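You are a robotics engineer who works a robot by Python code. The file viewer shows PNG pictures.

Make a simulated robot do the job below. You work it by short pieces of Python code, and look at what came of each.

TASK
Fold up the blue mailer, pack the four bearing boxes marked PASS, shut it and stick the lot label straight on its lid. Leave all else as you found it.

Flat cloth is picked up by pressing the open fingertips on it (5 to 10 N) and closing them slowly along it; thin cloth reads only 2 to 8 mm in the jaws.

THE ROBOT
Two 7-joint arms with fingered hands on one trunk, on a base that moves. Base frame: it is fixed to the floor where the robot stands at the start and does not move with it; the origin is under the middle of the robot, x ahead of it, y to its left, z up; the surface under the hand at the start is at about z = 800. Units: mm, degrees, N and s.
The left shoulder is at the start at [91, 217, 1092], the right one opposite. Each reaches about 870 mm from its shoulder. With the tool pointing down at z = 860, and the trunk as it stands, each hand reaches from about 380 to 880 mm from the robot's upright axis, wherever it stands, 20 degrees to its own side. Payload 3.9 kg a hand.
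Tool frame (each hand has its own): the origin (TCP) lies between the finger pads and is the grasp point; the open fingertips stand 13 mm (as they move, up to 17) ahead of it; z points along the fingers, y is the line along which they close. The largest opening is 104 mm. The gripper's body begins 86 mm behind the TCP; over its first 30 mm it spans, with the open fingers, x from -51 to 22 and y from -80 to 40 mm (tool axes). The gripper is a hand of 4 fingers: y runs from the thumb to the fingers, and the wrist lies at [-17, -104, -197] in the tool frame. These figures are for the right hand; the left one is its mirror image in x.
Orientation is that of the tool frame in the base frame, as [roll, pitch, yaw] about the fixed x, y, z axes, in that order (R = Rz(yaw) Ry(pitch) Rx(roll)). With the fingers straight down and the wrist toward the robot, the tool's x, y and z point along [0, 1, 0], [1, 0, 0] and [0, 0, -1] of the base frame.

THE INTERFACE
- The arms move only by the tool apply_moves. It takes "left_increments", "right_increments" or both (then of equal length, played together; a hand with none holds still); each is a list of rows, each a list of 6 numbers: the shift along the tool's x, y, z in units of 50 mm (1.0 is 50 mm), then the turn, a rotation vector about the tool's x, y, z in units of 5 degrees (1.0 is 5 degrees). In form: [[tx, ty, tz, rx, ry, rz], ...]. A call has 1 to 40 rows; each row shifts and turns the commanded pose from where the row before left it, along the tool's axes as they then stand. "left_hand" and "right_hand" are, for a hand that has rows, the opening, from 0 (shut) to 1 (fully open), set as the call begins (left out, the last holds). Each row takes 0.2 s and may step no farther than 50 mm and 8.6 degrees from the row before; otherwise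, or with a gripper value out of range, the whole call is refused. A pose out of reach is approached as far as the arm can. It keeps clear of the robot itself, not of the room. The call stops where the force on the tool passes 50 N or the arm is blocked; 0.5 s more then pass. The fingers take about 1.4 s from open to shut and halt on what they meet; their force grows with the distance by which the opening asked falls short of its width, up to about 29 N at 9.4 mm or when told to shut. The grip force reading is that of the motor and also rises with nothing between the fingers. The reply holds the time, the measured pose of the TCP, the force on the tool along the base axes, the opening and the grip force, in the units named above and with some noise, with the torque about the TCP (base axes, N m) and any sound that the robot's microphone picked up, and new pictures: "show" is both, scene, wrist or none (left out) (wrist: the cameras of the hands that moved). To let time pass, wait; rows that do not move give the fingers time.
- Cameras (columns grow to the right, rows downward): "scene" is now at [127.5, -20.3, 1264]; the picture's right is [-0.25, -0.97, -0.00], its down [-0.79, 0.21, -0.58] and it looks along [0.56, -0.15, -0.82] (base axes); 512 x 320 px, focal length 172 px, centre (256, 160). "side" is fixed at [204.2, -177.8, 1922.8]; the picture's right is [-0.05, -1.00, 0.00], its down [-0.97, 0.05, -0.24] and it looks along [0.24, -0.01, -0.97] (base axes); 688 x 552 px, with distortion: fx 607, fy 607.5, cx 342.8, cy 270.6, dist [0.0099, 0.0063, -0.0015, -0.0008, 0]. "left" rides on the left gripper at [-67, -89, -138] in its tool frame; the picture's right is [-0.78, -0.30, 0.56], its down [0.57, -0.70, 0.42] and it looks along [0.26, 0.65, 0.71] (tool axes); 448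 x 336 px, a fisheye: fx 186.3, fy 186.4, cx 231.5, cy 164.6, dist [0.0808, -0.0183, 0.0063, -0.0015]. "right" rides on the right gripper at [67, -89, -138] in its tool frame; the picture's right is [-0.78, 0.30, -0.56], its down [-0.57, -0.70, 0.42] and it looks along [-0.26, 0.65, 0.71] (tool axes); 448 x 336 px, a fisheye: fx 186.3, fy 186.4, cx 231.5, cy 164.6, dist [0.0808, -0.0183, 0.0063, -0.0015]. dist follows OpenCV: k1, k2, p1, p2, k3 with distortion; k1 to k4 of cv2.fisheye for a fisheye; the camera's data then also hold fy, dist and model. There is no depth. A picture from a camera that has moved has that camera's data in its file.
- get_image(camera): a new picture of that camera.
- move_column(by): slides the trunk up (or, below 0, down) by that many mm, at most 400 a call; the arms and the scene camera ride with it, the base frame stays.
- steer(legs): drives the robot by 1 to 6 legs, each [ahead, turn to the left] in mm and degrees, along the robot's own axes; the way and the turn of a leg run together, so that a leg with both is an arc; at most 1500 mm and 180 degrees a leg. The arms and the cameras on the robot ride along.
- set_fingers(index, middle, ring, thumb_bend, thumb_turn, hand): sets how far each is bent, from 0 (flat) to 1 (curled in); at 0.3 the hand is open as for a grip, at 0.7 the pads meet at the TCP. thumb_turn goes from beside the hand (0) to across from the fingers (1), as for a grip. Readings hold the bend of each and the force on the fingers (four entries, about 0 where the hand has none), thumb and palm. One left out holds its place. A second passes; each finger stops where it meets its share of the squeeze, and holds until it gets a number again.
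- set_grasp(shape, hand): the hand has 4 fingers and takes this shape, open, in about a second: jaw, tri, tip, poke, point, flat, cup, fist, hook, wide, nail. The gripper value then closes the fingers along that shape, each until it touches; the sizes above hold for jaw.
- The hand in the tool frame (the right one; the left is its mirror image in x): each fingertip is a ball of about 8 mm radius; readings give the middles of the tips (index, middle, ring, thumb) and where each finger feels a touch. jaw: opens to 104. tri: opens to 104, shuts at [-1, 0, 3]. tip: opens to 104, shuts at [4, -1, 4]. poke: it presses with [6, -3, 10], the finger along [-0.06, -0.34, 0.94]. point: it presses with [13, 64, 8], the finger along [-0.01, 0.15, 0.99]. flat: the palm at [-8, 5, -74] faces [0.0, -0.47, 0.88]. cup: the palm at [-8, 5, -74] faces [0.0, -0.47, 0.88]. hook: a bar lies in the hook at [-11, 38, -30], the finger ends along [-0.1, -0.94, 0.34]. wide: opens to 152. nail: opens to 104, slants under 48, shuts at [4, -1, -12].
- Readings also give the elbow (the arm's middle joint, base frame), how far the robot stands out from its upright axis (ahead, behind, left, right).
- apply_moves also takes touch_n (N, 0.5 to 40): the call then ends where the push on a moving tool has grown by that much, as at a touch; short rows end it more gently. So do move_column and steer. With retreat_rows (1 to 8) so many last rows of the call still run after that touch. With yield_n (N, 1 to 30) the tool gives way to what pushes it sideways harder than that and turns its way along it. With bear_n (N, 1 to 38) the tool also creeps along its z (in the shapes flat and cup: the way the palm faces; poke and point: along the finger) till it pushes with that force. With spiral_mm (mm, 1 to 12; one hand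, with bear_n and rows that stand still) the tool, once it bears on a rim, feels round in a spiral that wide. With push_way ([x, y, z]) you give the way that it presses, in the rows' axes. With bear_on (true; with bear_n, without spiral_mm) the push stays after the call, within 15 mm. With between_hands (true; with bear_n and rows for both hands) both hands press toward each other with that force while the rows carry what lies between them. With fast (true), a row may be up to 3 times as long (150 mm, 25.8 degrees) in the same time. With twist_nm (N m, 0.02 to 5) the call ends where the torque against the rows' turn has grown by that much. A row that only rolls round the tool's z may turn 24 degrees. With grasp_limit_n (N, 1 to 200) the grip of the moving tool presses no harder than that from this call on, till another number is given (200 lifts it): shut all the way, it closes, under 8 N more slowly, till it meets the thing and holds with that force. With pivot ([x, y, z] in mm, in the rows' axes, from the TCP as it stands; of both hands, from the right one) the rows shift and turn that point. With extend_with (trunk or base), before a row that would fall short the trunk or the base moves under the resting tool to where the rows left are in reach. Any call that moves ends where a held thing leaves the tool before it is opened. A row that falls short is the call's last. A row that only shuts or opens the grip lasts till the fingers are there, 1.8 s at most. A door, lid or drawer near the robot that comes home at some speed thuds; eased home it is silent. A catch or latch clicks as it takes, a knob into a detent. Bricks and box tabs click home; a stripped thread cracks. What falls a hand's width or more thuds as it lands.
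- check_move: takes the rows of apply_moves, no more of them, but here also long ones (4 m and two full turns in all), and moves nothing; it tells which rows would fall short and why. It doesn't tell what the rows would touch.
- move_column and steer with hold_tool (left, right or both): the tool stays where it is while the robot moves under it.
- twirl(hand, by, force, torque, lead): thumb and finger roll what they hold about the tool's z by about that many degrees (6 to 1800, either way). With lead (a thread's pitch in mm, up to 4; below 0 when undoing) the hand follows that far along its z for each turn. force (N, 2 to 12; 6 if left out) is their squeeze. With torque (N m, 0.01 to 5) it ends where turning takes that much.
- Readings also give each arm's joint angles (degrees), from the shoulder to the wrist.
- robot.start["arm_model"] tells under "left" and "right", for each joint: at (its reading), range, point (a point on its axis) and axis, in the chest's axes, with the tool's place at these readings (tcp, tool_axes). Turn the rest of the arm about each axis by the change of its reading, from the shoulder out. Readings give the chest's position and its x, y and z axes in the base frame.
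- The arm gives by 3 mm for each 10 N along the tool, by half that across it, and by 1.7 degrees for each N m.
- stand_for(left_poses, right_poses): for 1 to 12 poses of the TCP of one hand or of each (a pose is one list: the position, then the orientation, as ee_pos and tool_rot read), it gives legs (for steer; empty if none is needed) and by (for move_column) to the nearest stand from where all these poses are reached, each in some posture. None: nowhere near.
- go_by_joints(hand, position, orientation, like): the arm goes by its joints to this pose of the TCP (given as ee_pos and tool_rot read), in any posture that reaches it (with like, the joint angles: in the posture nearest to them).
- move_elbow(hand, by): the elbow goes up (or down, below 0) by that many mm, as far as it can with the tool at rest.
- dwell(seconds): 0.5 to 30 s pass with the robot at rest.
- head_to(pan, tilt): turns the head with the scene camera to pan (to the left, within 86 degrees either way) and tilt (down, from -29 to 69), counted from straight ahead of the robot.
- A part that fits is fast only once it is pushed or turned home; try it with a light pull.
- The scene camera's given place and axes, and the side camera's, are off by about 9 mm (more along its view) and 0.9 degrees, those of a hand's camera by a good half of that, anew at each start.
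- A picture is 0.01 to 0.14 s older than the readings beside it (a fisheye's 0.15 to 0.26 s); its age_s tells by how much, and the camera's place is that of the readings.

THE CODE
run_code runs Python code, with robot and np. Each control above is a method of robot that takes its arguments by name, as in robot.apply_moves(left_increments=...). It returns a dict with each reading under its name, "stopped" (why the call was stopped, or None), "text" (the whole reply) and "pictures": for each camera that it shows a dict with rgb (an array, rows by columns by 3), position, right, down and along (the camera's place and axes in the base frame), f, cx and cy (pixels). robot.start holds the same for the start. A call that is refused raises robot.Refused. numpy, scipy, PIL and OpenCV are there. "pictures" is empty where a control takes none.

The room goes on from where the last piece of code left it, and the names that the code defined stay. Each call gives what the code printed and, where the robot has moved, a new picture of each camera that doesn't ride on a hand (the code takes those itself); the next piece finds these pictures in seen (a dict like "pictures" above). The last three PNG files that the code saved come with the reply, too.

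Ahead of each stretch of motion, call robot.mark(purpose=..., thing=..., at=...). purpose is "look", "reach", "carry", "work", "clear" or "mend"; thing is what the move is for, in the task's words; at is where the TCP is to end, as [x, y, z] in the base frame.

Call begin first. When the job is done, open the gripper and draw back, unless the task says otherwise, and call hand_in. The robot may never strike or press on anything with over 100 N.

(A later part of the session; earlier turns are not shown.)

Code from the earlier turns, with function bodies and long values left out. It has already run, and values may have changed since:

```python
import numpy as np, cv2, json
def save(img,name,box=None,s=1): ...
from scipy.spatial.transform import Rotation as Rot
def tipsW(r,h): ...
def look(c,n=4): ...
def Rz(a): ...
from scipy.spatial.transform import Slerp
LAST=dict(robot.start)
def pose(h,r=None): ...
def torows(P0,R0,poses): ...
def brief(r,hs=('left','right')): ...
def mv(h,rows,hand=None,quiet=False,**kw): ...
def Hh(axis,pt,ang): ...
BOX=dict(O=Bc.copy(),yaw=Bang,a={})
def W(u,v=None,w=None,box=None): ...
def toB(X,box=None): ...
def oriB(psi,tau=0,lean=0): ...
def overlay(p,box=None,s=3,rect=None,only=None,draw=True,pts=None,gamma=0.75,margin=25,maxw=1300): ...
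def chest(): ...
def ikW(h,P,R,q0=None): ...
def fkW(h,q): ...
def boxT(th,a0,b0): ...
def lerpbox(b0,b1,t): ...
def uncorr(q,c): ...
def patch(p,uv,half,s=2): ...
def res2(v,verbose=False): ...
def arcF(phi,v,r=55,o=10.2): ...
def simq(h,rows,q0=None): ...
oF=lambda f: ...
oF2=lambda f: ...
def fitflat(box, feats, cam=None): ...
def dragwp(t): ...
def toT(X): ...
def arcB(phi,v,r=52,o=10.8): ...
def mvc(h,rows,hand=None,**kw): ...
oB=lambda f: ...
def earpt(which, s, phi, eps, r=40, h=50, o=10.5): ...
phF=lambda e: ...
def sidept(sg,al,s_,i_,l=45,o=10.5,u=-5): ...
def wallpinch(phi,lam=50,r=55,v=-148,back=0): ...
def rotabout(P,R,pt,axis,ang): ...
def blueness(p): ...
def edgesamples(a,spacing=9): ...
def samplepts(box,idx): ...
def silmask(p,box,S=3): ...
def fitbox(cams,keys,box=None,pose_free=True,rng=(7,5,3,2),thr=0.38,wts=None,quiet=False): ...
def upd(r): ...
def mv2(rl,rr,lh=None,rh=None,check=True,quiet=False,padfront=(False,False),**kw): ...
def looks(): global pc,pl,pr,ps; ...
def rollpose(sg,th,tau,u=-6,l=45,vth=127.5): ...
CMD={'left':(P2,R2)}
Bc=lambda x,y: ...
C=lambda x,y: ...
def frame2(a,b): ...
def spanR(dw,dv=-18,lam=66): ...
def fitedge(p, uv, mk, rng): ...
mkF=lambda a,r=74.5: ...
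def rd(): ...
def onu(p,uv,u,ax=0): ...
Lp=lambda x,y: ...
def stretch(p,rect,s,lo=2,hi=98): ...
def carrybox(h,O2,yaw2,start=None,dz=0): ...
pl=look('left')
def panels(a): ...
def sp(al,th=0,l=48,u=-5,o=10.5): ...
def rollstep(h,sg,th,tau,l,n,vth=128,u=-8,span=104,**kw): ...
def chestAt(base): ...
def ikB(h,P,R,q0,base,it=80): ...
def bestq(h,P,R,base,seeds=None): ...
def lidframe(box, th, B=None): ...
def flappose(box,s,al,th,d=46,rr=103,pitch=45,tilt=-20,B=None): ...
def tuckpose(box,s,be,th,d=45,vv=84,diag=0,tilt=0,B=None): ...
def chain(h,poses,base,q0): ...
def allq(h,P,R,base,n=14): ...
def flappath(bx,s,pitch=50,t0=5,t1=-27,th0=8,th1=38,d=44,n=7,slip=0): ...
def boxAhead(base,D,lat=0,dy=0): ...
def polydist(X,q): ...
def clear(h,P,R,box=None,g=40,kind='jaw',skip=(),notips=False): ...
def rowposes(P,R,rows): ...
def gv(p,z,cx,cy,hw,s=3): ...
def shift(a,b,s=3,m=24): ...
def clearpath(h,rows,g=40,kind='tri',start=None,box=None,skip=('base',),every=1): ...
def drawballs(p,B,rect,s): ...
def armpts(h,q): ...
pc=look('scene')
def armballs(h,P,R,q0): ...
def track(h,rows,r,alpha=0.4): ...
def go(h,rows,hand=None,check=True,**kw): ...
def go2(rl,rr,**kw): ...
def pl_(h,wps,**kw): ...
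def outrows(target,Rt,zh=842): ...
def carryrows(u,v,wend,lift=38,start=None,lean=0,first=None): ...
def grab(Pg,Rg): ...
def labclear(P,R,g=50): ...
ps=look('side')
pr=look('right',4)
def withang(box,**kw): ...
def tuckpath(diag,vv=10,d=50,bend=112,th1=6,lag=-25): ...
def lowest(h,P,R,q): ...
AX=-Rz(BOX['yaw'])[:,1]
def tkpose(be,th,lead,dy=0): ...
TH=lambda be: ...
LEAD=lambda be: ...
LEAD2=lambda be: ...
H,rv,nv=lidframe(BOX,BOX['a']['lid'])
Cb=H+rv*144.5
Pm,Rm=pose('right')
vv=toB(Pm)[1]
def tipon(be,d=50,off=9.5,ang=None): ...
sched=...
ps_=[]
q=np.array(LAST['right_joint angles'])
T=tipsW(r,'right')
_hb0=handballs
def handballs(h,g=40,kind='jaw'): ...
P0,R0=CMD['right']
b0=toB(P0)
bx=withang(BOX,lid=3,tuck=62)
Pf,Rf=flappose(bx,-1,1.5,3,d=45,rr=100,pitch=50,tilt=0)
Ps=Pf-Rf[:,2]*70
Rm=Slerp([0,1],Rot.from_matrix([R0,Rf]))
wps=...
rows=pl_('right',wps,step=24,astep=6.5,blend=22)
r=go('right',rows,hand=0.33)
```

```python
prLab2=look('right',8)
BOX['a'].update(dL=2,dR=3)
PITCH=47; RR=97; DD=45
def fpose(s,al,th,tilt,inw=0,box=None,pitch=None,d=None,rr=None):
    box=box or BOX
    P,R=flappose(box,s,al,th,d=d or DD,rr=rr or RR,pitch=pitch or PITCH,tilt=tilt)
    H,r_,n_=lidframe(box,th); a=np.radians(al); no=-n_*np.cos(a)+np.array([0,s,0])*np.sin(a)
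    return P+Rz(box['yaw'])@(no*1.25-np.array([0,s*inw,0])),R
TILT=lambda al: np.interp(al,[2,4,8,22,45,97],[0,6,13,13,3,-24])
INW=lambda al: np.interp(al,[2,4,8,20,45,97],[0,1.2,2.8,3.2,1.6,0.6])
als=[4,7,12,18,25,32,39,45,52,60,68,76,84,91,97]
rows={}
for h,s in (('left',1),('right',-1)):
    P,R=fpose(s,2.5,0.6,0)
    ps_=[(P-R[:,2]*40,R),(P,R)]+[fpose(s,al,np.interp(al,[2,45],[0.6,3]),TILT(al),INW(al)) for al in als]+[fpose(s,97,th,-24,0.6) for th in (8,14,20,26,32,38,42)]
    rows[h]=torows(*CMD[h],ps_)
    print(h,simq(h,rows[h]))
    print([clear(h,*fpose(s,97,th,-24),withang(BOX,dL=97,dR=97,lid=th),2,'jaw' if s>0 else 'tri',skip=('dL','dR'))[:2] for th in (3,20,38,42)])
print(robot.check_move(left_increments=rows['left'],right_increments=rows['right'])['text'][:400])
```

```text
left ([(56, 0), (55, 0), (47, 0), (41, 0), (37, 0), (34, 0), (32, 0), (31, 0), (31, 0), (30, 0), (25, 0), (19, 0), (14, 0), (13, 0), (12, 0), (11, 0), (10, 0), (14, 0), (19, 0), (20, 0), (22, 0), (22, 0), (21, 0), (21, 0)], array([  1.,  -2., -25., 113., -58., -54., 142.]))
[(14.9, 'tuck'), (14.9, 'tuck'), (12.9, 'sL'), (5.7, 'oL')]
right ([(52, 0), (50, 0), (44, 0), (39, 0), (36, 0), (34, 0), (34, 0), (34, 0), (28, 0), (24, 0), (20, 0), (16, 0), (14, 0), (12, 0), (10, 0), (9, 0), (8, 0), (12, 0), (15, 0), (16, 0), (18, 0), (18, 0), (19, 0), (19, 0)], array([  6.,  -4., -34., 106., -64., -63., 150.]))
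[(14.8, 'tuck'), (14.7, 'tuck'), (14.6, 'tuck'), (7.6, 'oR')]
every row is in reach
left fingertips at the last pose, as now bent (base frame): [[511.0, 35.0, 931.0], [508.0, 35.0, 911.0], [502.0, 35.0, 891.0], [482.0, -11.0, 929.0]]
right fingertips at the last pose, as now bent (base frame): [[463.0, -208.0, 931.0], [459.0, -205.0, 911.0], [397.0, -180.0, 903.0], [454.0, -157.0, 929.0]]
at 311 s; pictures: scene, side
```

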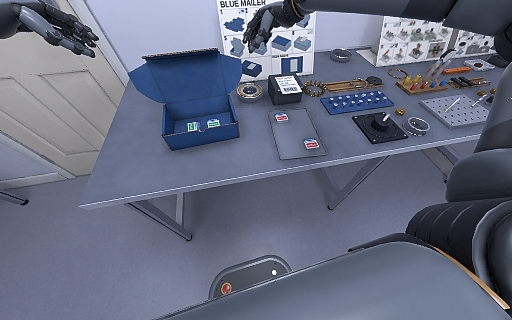

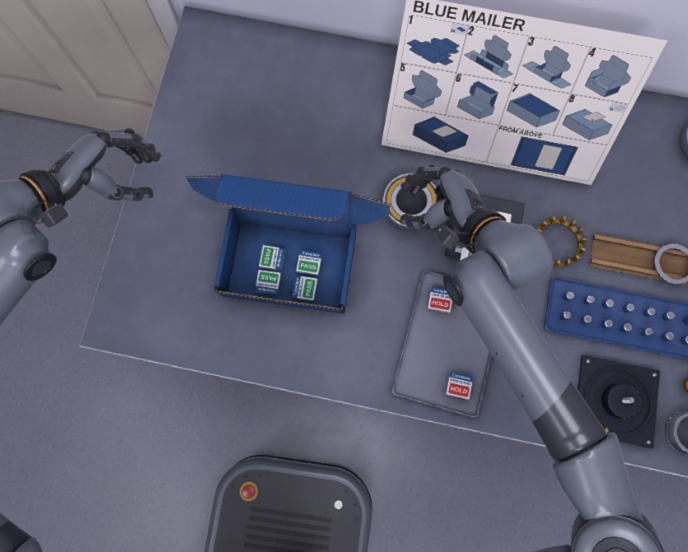

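```python
rows={}
for h,s in (('left',1),('right',-1)):
    P,R=fpose(s,2.5,0.6,0); rows[h]=pl_(h,[(P-R[:,2]*45,R),(P,R)],step=20,blend=20,n=8)
    clearpath(h,rows[h],g=34,kind='jaw' if s>0 else 'tri',start=CMD[h])
robot.mark(purpose='reach',thing='dust flaps of the blue mailer',at=[float(x) for x in P])
r=go2(rows['left'],rows['right'])
looks(); TL=tipsW(r,'left'); TR=tipsW(r,'right'); print(toB(TL).round(1),toB(TR).round(1))
for h,s in (('left',1),('right',-1)): print(h,(toB(pose(h)[0])-toB(fpose(s,2.5,0.6,0)[0])).round(1))
save(overlay(pr,rect=(0,40,340,336),s=3.6,pts=TR),'a.png'); save(overlay(pl,rect=(110,40,448,336),s=3.6,pts=TL),'b.png')
```

```text
0:(64, 'dL')/(214, 'dL') 1:(52, 'dL')/(200, 'dL') 2:(39, 'dL')/(186, 'dL') 3:(29, 'dL')/(172, 'dL') 4:(21, 'dL')/(158, 'dL') 5:(16, 'dL')/(143, 'dL') 6:(14, 'dL')/(129, 'dL') 7:(14, 'dL')/(115, 'dL')
0:(38, 'dR')/(179, 'dR') 1:(31, 'dR')/(171, 'dR') 2:(24, 'dR')/(159, 'dR') 3:(17, 'dR')/(148, 'dR') 4:(14, 'dR')/(137, 'dR') 5:(14, 'dR')/(126, 'dR') 6:(14, 'dR')/(118, 'dR') 7:(14, 'dR')/(114, 'dR')
t=313.2 stopped=None
left pos [605.7, 43.0, 975.9] rot [-175.5, 42.8, 84.2] F [-0.4, -0.9, 1.1] T [-0.01, 0.02, -0.01] gap 36.6 grip 0.2 ff [0.1, 0.0, 0.0, 0.0, 0.0, 0.1] q [60, 65, -45, 89, 93, -50, 49]
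right pos [546.6, -252.9, 974.4] rot [-176.0, -43.0, 73.8] F [0.4, -0.6, -1.0] T [0.02, 0.04, -0.01] gap 33.6 grip 0.0 ff [0.0, 0.0, 0.0, 0.0, 0.1, 0.0] q [100, 68, -99, 94, 110, -24, 58]
left joints allow a turn about the tool's z of: [70.0, -100.0]
right joints allow a turn about the tool's z of: [100.0, -80.0]
[[112.3 141.4 175.7]
 [111.  156.3 161.2]
 [110.7 173.2 149.7]
 [ 57.7 146.9 172.8]] [[ 110.1 -143.8  174.3]
 [ 107.6 -159.4  160.6]
 [  76.1 -210.3  191. ]
 [  58.8 -149.3  170.6]]
left [ 1.8 -2.1 -0.2]
right [ 1.  -0.  -1.7]
at 313 s; pictures: scene, side, a.png, b.png
```

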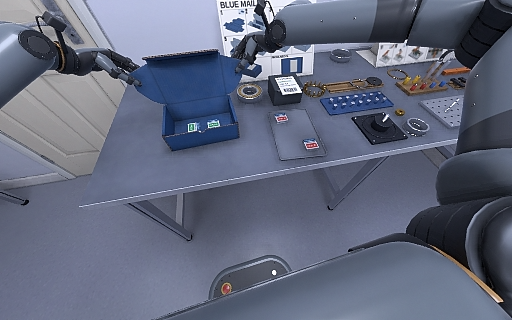

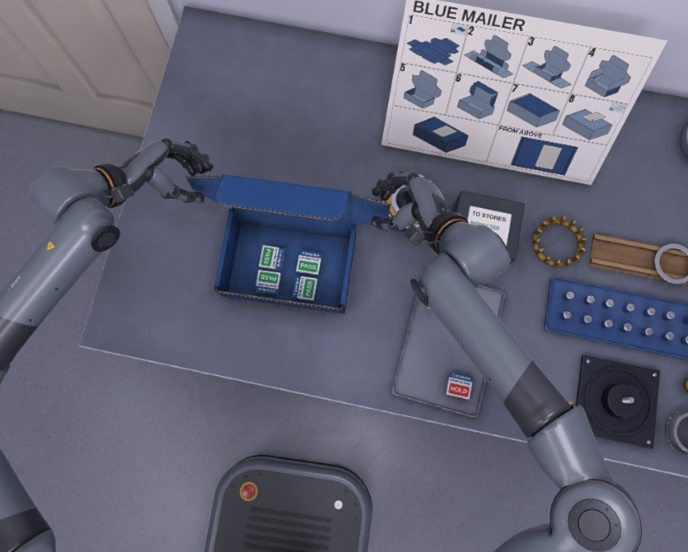

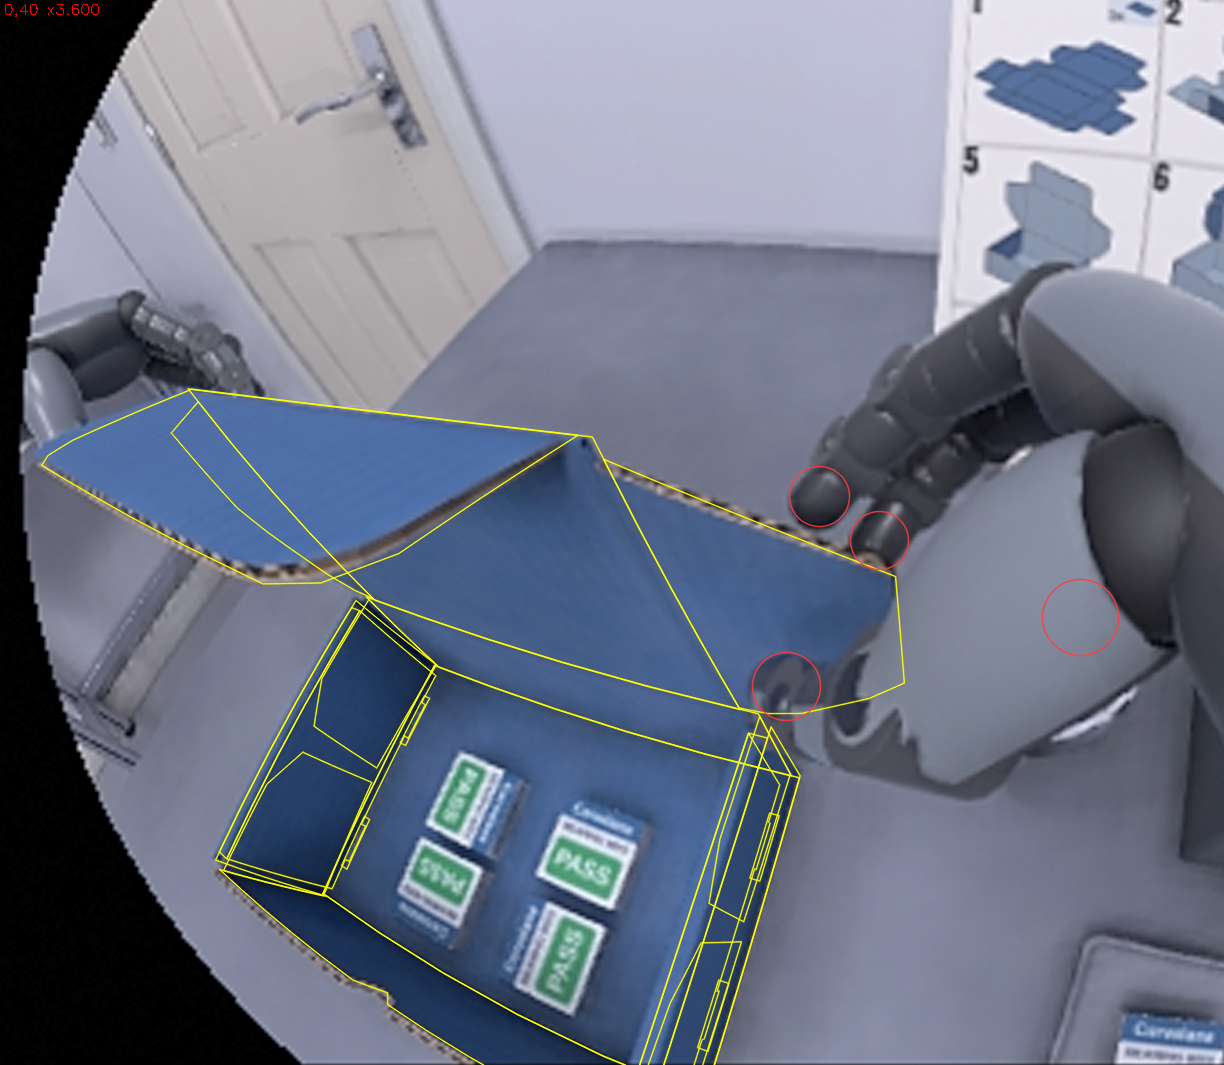

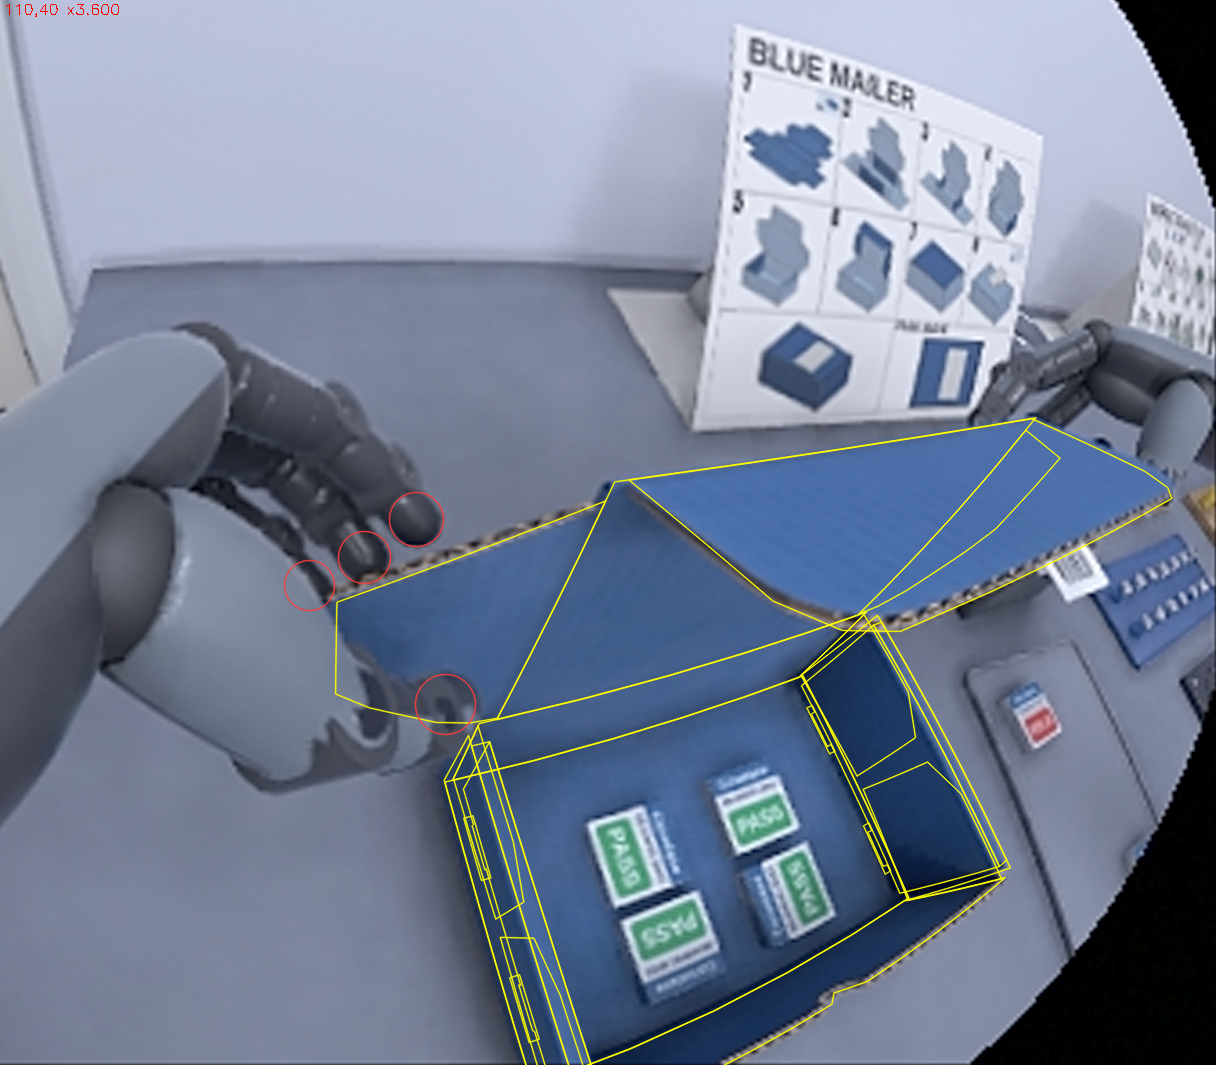

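```python
Z=[[0.]*6]
robot.mark(purpose='work',thing='dust flaps of the blue mailer',at=[float(x) for x in fpose(-1,97,3,-24)[0]])
r=go2(Z,Z,lh=0.0,rh=0.0,check=False,grasp_limit_n=25)
if min(r['left_finger forces'][4],r['right_finger forces'][4])<8: r=go2(Z,Z,lh=0.0,rh=0.0,check=False)
print(toB(tipsW(r,'left')).round(1),toB(tipsW(r,'right')).round(1))
FL0={h:((CMD[h][0]+pose(h)[0])/2,CMD[h][1]) for h in ('left','right')}; CMD.update(FL0)
FB=withang(BOX); H,rv,nv=lidframe(FB,FB['a']['lid']); Q_=Rz(FB['yaw']); FH=W(H,box=FB); FAX=-Q_[:,1]
def flp(h,dal,dth,tilt,inw=0,slip=0):
    s=1 if h=='left' else -1; P,R=FL0[h]; pin=P+R@np.array([0,0,3.5])
    P,R=rotabout(P,R,pin,R[:,1],slip*s); P,R=rotabout(P,R,pin,R[:,0],-tilt)
    P,R=rotabout(P,R,W(H+np.array([0,s*104.5,0]),box=FB),Q_@rv*s,dal); P=P-Q_[:,1]*s*inw
    return rotabout(P,R,FH,FAX,dth)
for h,s in (('left',1),('right',-1)):
    P,R=flp(h,94.5,2.4,-24,0.6); P2,R2=fpose(s,97,3,-24,0.6); print(toB(P).round(1),toB(P2).round(1),np.degrees(Rot.from_matrix(R.T@R2).magnitude()).round(1))
als=[4,7,12,18,25,32,39,44,47]
rows={h:torows(*CMD[h],[flp(h,al-2.5,np.interp(al,[2,45],[0,2]),TILT(al),INW(al)) for al in als]) for h in ('left','right')}
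print(np.round([np.linalg.norm(x[3:])*5 for x in rows['left']],1))
```

```text
t=315.3 stopped=None
left pos [604.2, 42.4, 977.1] rot [-175.7, 42.7, 84.1] F [0.6, 0.2, -0.3] T [0.02, -0.03, -0.01] gap 0.1 grip 25.0 ff [14.7, 5.0, 3.6, 0.1, 22.5, 0.1] q [60, 66, -45, 89, 93, -50, 49]
right pos [546.5, -252.6, 974.5] rot [-176.0, -43.0, 73.8] F [0.0, 1.3, -0.3] T [-0.05, -0.06, 0.04] gap 0.4 grip 24.7 ff [8.1, 10.1, 0.0, 0.1, 18.5, 0.1] q [100, 68, -99, 94, 110, -24, 58]
left_mean force: [0.09, -0.25, 0.07]
left_touch: [[-6.5, 0.2, 4.3], [11.4, -0.4, 2.9], [29.6, 0.1, 1.5], [-0.6, -2.9, 1.9]]
right_mean force: [0.17, 0.13, -0.07]
right_touch: [[6.5, 2.1, 1.9], [-11.3, 1.7, 3.0], None, [0.7, -1.7, 2.1]]
left joints allow a turn about the tool's z of: [70.0, -100.0]
right joints allow a turn about the tool's z of: [100.0, -80.0]
[[ 88.7 140.6 176.4]
 [ 89.5 155.  165.3]
 [ 87.4 170.3 153.8]
 [ 75.2 148.  173.8]] [[  92.  -144.3  173.8]
 [  90.2 -157.9  162.2]
 [  75.9 -212.3  193.8]
 [  77.2 -150.   171.1]]
[ 35.2 101.6 174.9] [ 33.  100.8 174.3] 0.2
[  33.  -101.7  173. ] [  33.  -100.8  174.3] 0.2
[7.2 7.7 6.4 6.  6.1 5.3 5.3 3.8 2.3]
at 315 s; pictures: scene, side
```

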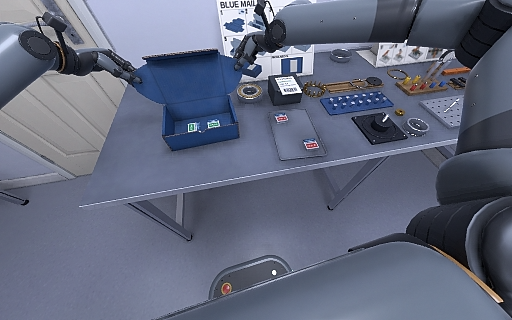

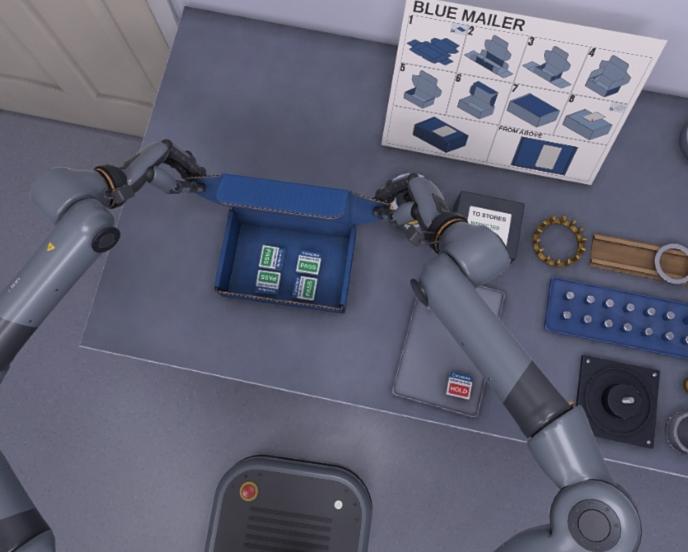

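```python
r=go2(rows['left'],rows['right'])
looks(); BOX['a'].update(dL=45,dR=45,lid=3); fitbox([ps,pc,pl,pr],['B','lid','tuck','dL','dR'],rng=(9,7,5,3,2))
TL=tipsW(r,'left'); TR=tipsW(r,'right'); print(toB(TL).round(1),toB(TR).round(1))
save(overlay(pr,rect=(0,40,340,336),s=3.6,pts=TR),'a.png'); save(overlay(pl,rect=(110,40,448,336),s=3.6,pts=TL),'b.png'); save(overlay(ps),'c.png')
```

```text
t=317.8 stopped=None
left pos [566.5, 38.1, 978.6] rot [178.9, 42.2, 126.5] F [0.7, 2.7, 1.6] T [0.1, -0.05, -0.05] gap 0.1 grip 25.3 ff [14.7, 5.5, 4.8, 0.0, 23.3, 0.0] q [52, 65, -48, 117, 31, -74, 126]
right pos [514.1, -232.9, 976.9] rot [178.6, -42.2, 31.4] F [0.0, -2.6, 0.4] T [-0.08, -0.03, 0.05] gap 0.0 grip 24.8 ff [10.0, 13.9, 0.0, 0.0, 21.9, 0.0] q [97, 66, -98, 117, 40, -65, 154]
left_touch: [[-7.4, -0.2, 4.8], [11.6, -0.9, 3.2], [30.9, 0.1, 0.6], [0.2, -2.8, 2.3]]
right_touch: [[7.4, 2.4, 2.6], [-12.3, 2.3, 3.5], None, [-1.4, -0.9, 2.9]]
left joints allow a turn about the tool's z of: [360.0, -70.0]
right joints allow a turn about the tool's z of: [50.0, -80.0]
O [489.8 -86.1] yaw -11.35 {'B': np.float64(86.2), 'lid': np.float64(1.3), 'tuck': np.float64(67.5), 'dL': np.float64(52.2), 'dR': np.float64(43.9)} n [194, 188, 68, 66] med 0.47
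[[ 60.  134.4 178.1]
 [ 50.6 145.6 167.3]
 [ 39.4 155.7 155.6]
 [ 45.5 130.  174.7]] [[  63.3 -139.4  176.6]
 [  54.7 -148.5  164.7]
 [   0.3 -180.5  202.8]
 [  49.1 -134.5  172. ]]
at 318 s; pictures: scene, side, a.png, b.png, c.png
```

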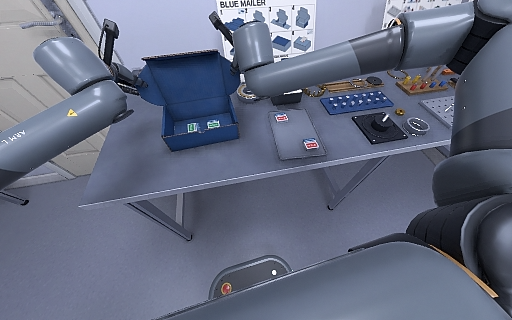

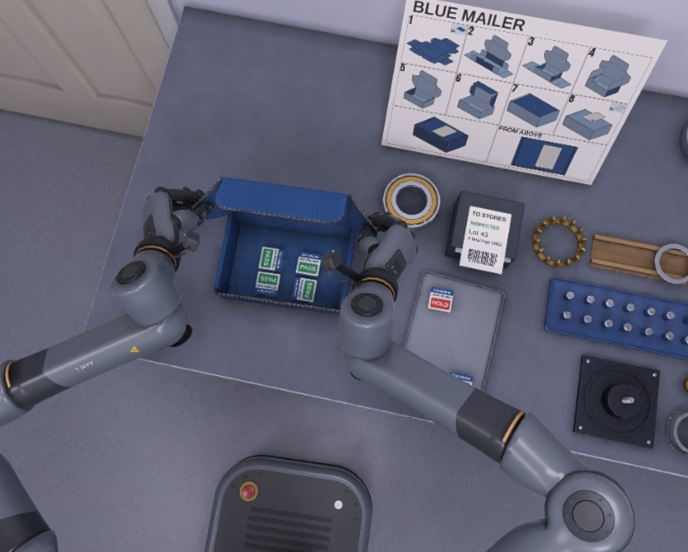

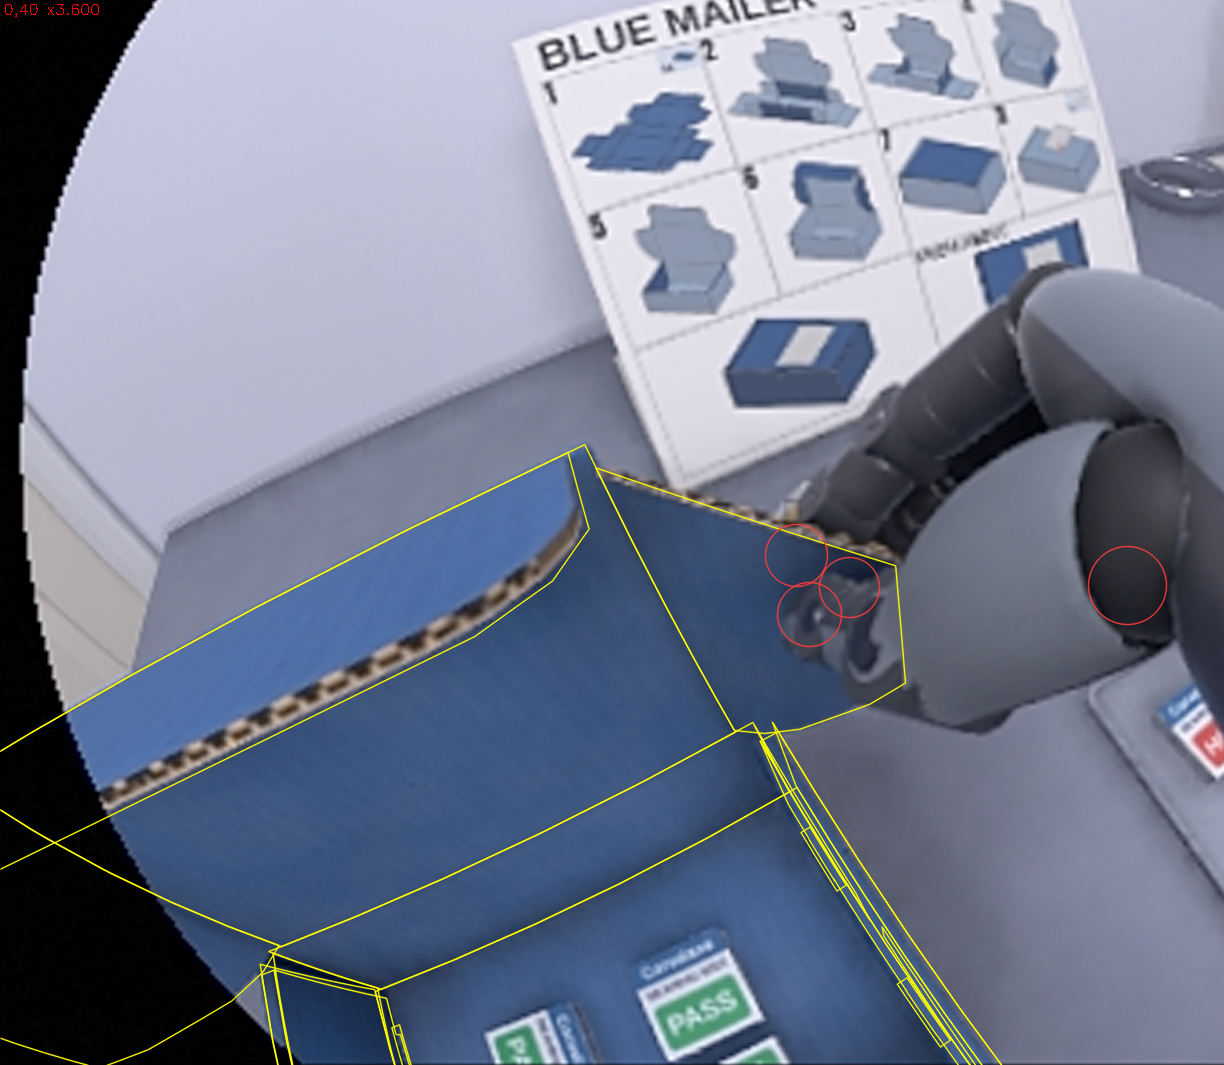

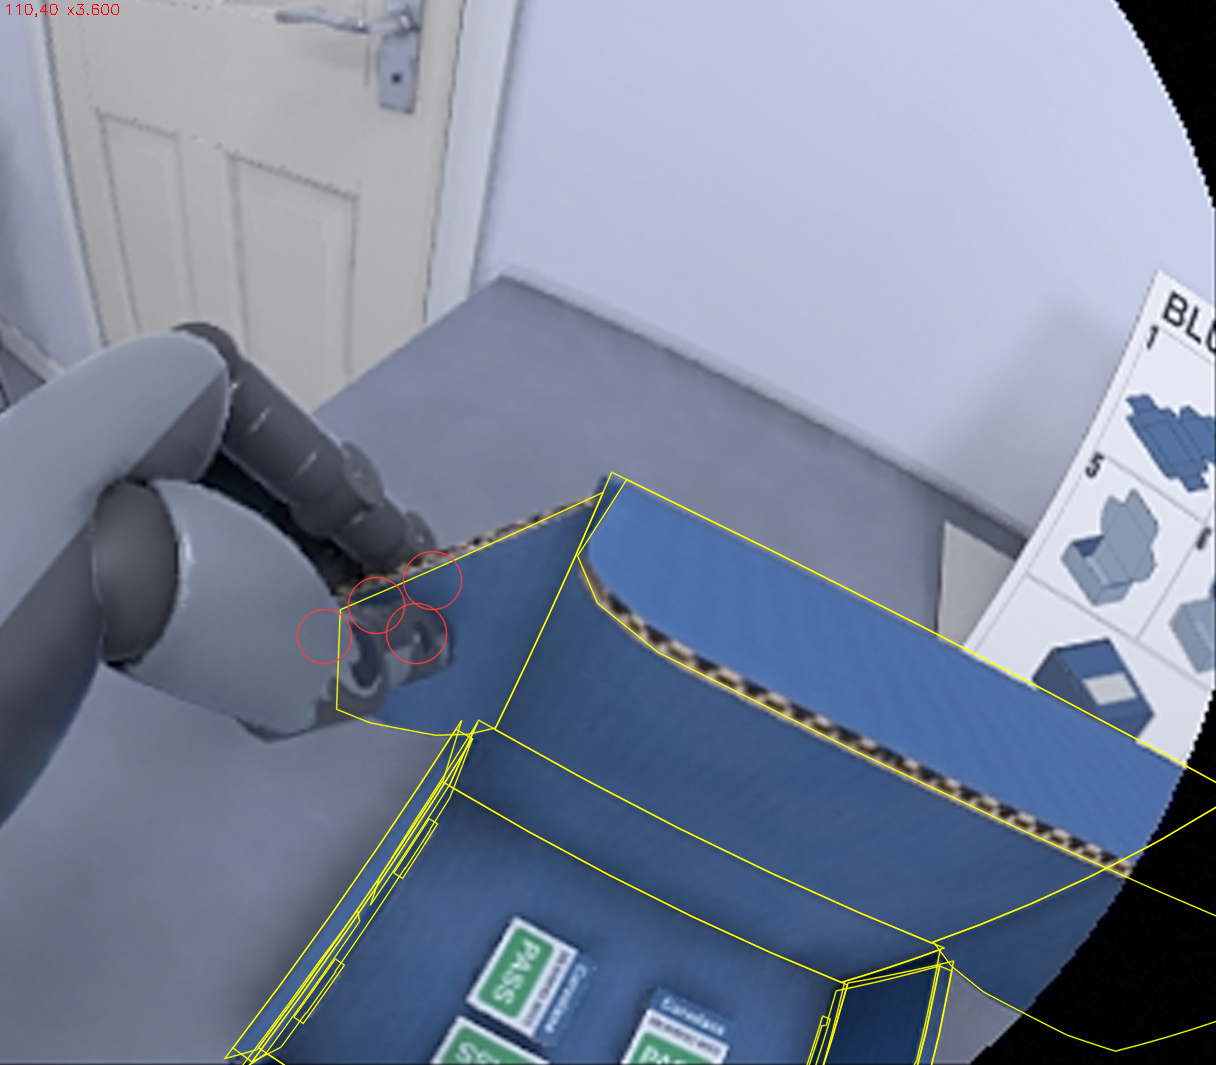

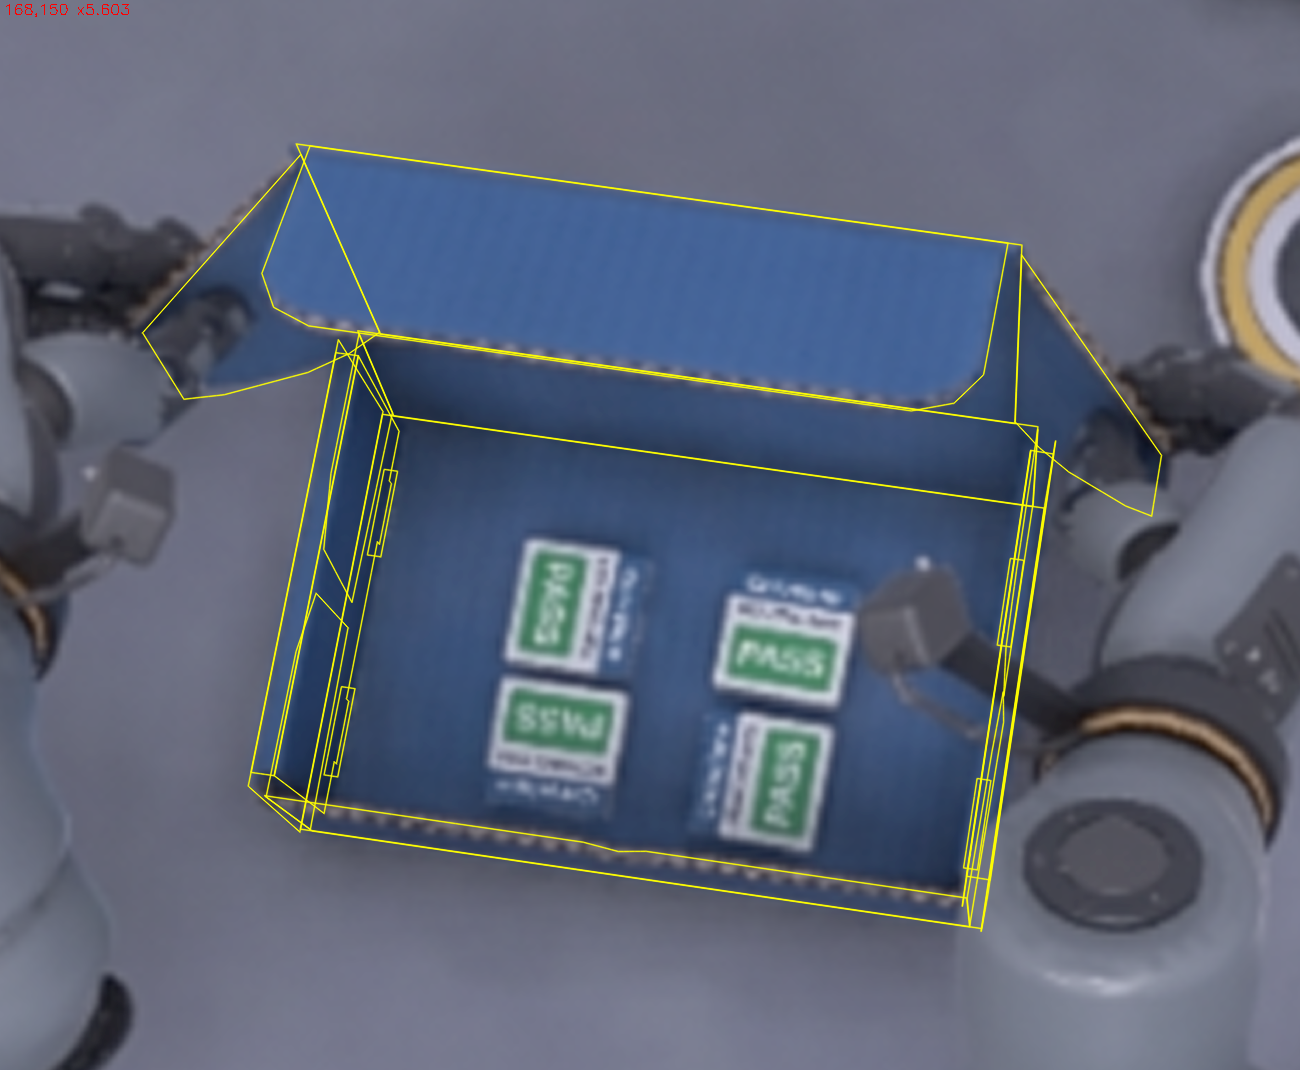

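```python
als=[50,55,61,67,73,79,85,90,94,97]
rows={h:torows(*CMD[h],[flp(h,al-2.5,np.interp(al,[47,97],[2,5]),TILT(al),INW(al)) for al in als]) for h in ('left','right')}
print(np.round([np.linalg.norm(x[3:])*5 for x in rows['left']],1))
ext={h:torows(*CMD[h],[flp(h,al-2.5,np.interp(al,[47,97],[2,5]),TILT(al),INW(al)) for al in als]+[flp(h,94.5,th,-24,0.6) for th in (9,14,19,24,29,34,38)]) for h in ('left','right')}
t=robot.check_move(left_increments=ext['left'],right_increments=ext['right'])['text']; print(t[:500])
if t.startswith('every row'):
    r=go2(rows['left'],rows['right']); print(r['left_elbow'],r['right_elbow'])
    looks(); BOX['a'].update(dL=96,dR=94,lid=5); fitbox([ps,pc,pl,pr],['B','lid','tuck','dL','dR'],rng=(9,7,5,3,2))
    TL=tipsW(r,'left'); TR=tipsW(r,'right'); print(toB(TL).round(1),toB(TR).round(1))
    save(overlay(pr,rect=(0,40,340,336),s=3.6,pts=TR),'a.png'); save(overlay(pl,rect=(110,40,448,336),s=3.6,pts=TL),'b.png'); save(overlay(ps),'c.png')
```

```text
[2.2 3.7 4.4 4.4 4.4 4.5 4.5 3.8 3.  2.3]
every row is in reach
left fingertips at the last pose, as now bent (base frame): [[507.0, 19.0, 938.0], [502.0, 20.0, 920.0], [496.0, 20.0, 902.0], [497.0, 9.0, 933.0]]
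right fingertips at the last pose, as now bent (base frame): [[463.0, -191.0, 937.0], [461.0, -190.0, 919.0], [388.0, -186.0, 914.0], [459.0, -178.0, 931.0]]
t=320.3 stopped=None
left pos [542.5, 11.4, 974.9] rot [-157.4, 44.9, 175.4] F [-0.1, 5.9, 1.9] T [0.74, -0.03, 0.23] gap 0.1 grip 24.9 ff [17.9, 11.2, 8.9, 0.1, 31.7, 0.0] q [57, 49, -49, 114, 30, -104, 160]
right pos [499.6, -195.9, 974.9] rot [-157.5, -45.0, -17.5] F [-1.5, -6.4, -0.4] T [-0.6, 0.16, -0.19] gap 1.5 grip 25.0 ff [10.9, 21.7, 0.0, 0.0, 26.7, 0.1] q [72, 44, -63, 110, 37, -105, 172]
left_touch: [[-6.7, 0.0, 6.3], [14.9, 3.6, 8.8], [30.3, 1.7, 1.5], [-1.2, -10.0, -19.4]]
right_touch: [[6.6, 0.7, 3.2], [-14.7, 5.5, 9.6], None, [-0.8, -2.6, 0.0]]
left joints allow a turn about the tool's z of: [360.0, -20.0]
right joints allow a turn about the tool's z of: [10.0, -130.0]
[253.5, 310.2, 1001.2] [152.5, -408.9, 1045.3]
O [490.7 -87.4] yaw -10.51 {'B': np.float64(76.8), 'lid': np.float64(18.5), 'tuck': np.float64(62.4), 'dL': np.float64(98.1), 'dR': np.float64(96.5)} n [111, 144, 71, 58] med 0.52
[[ 41.2 109.6 173.9]
 [ 30.3 111.3 160.6]
 [ 14.2 110.  149.2]
 [ 33.3  96.3 173.3]] [[  35.7 -111.2  174.3]
 [  24.2 -110.9  160.7]
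 [ -39.1 -118.7  195.1]
 [  29.5  -96.4  173.6]]
at 320 s; pictures: scene, side, a.png, b.png, c.png
```

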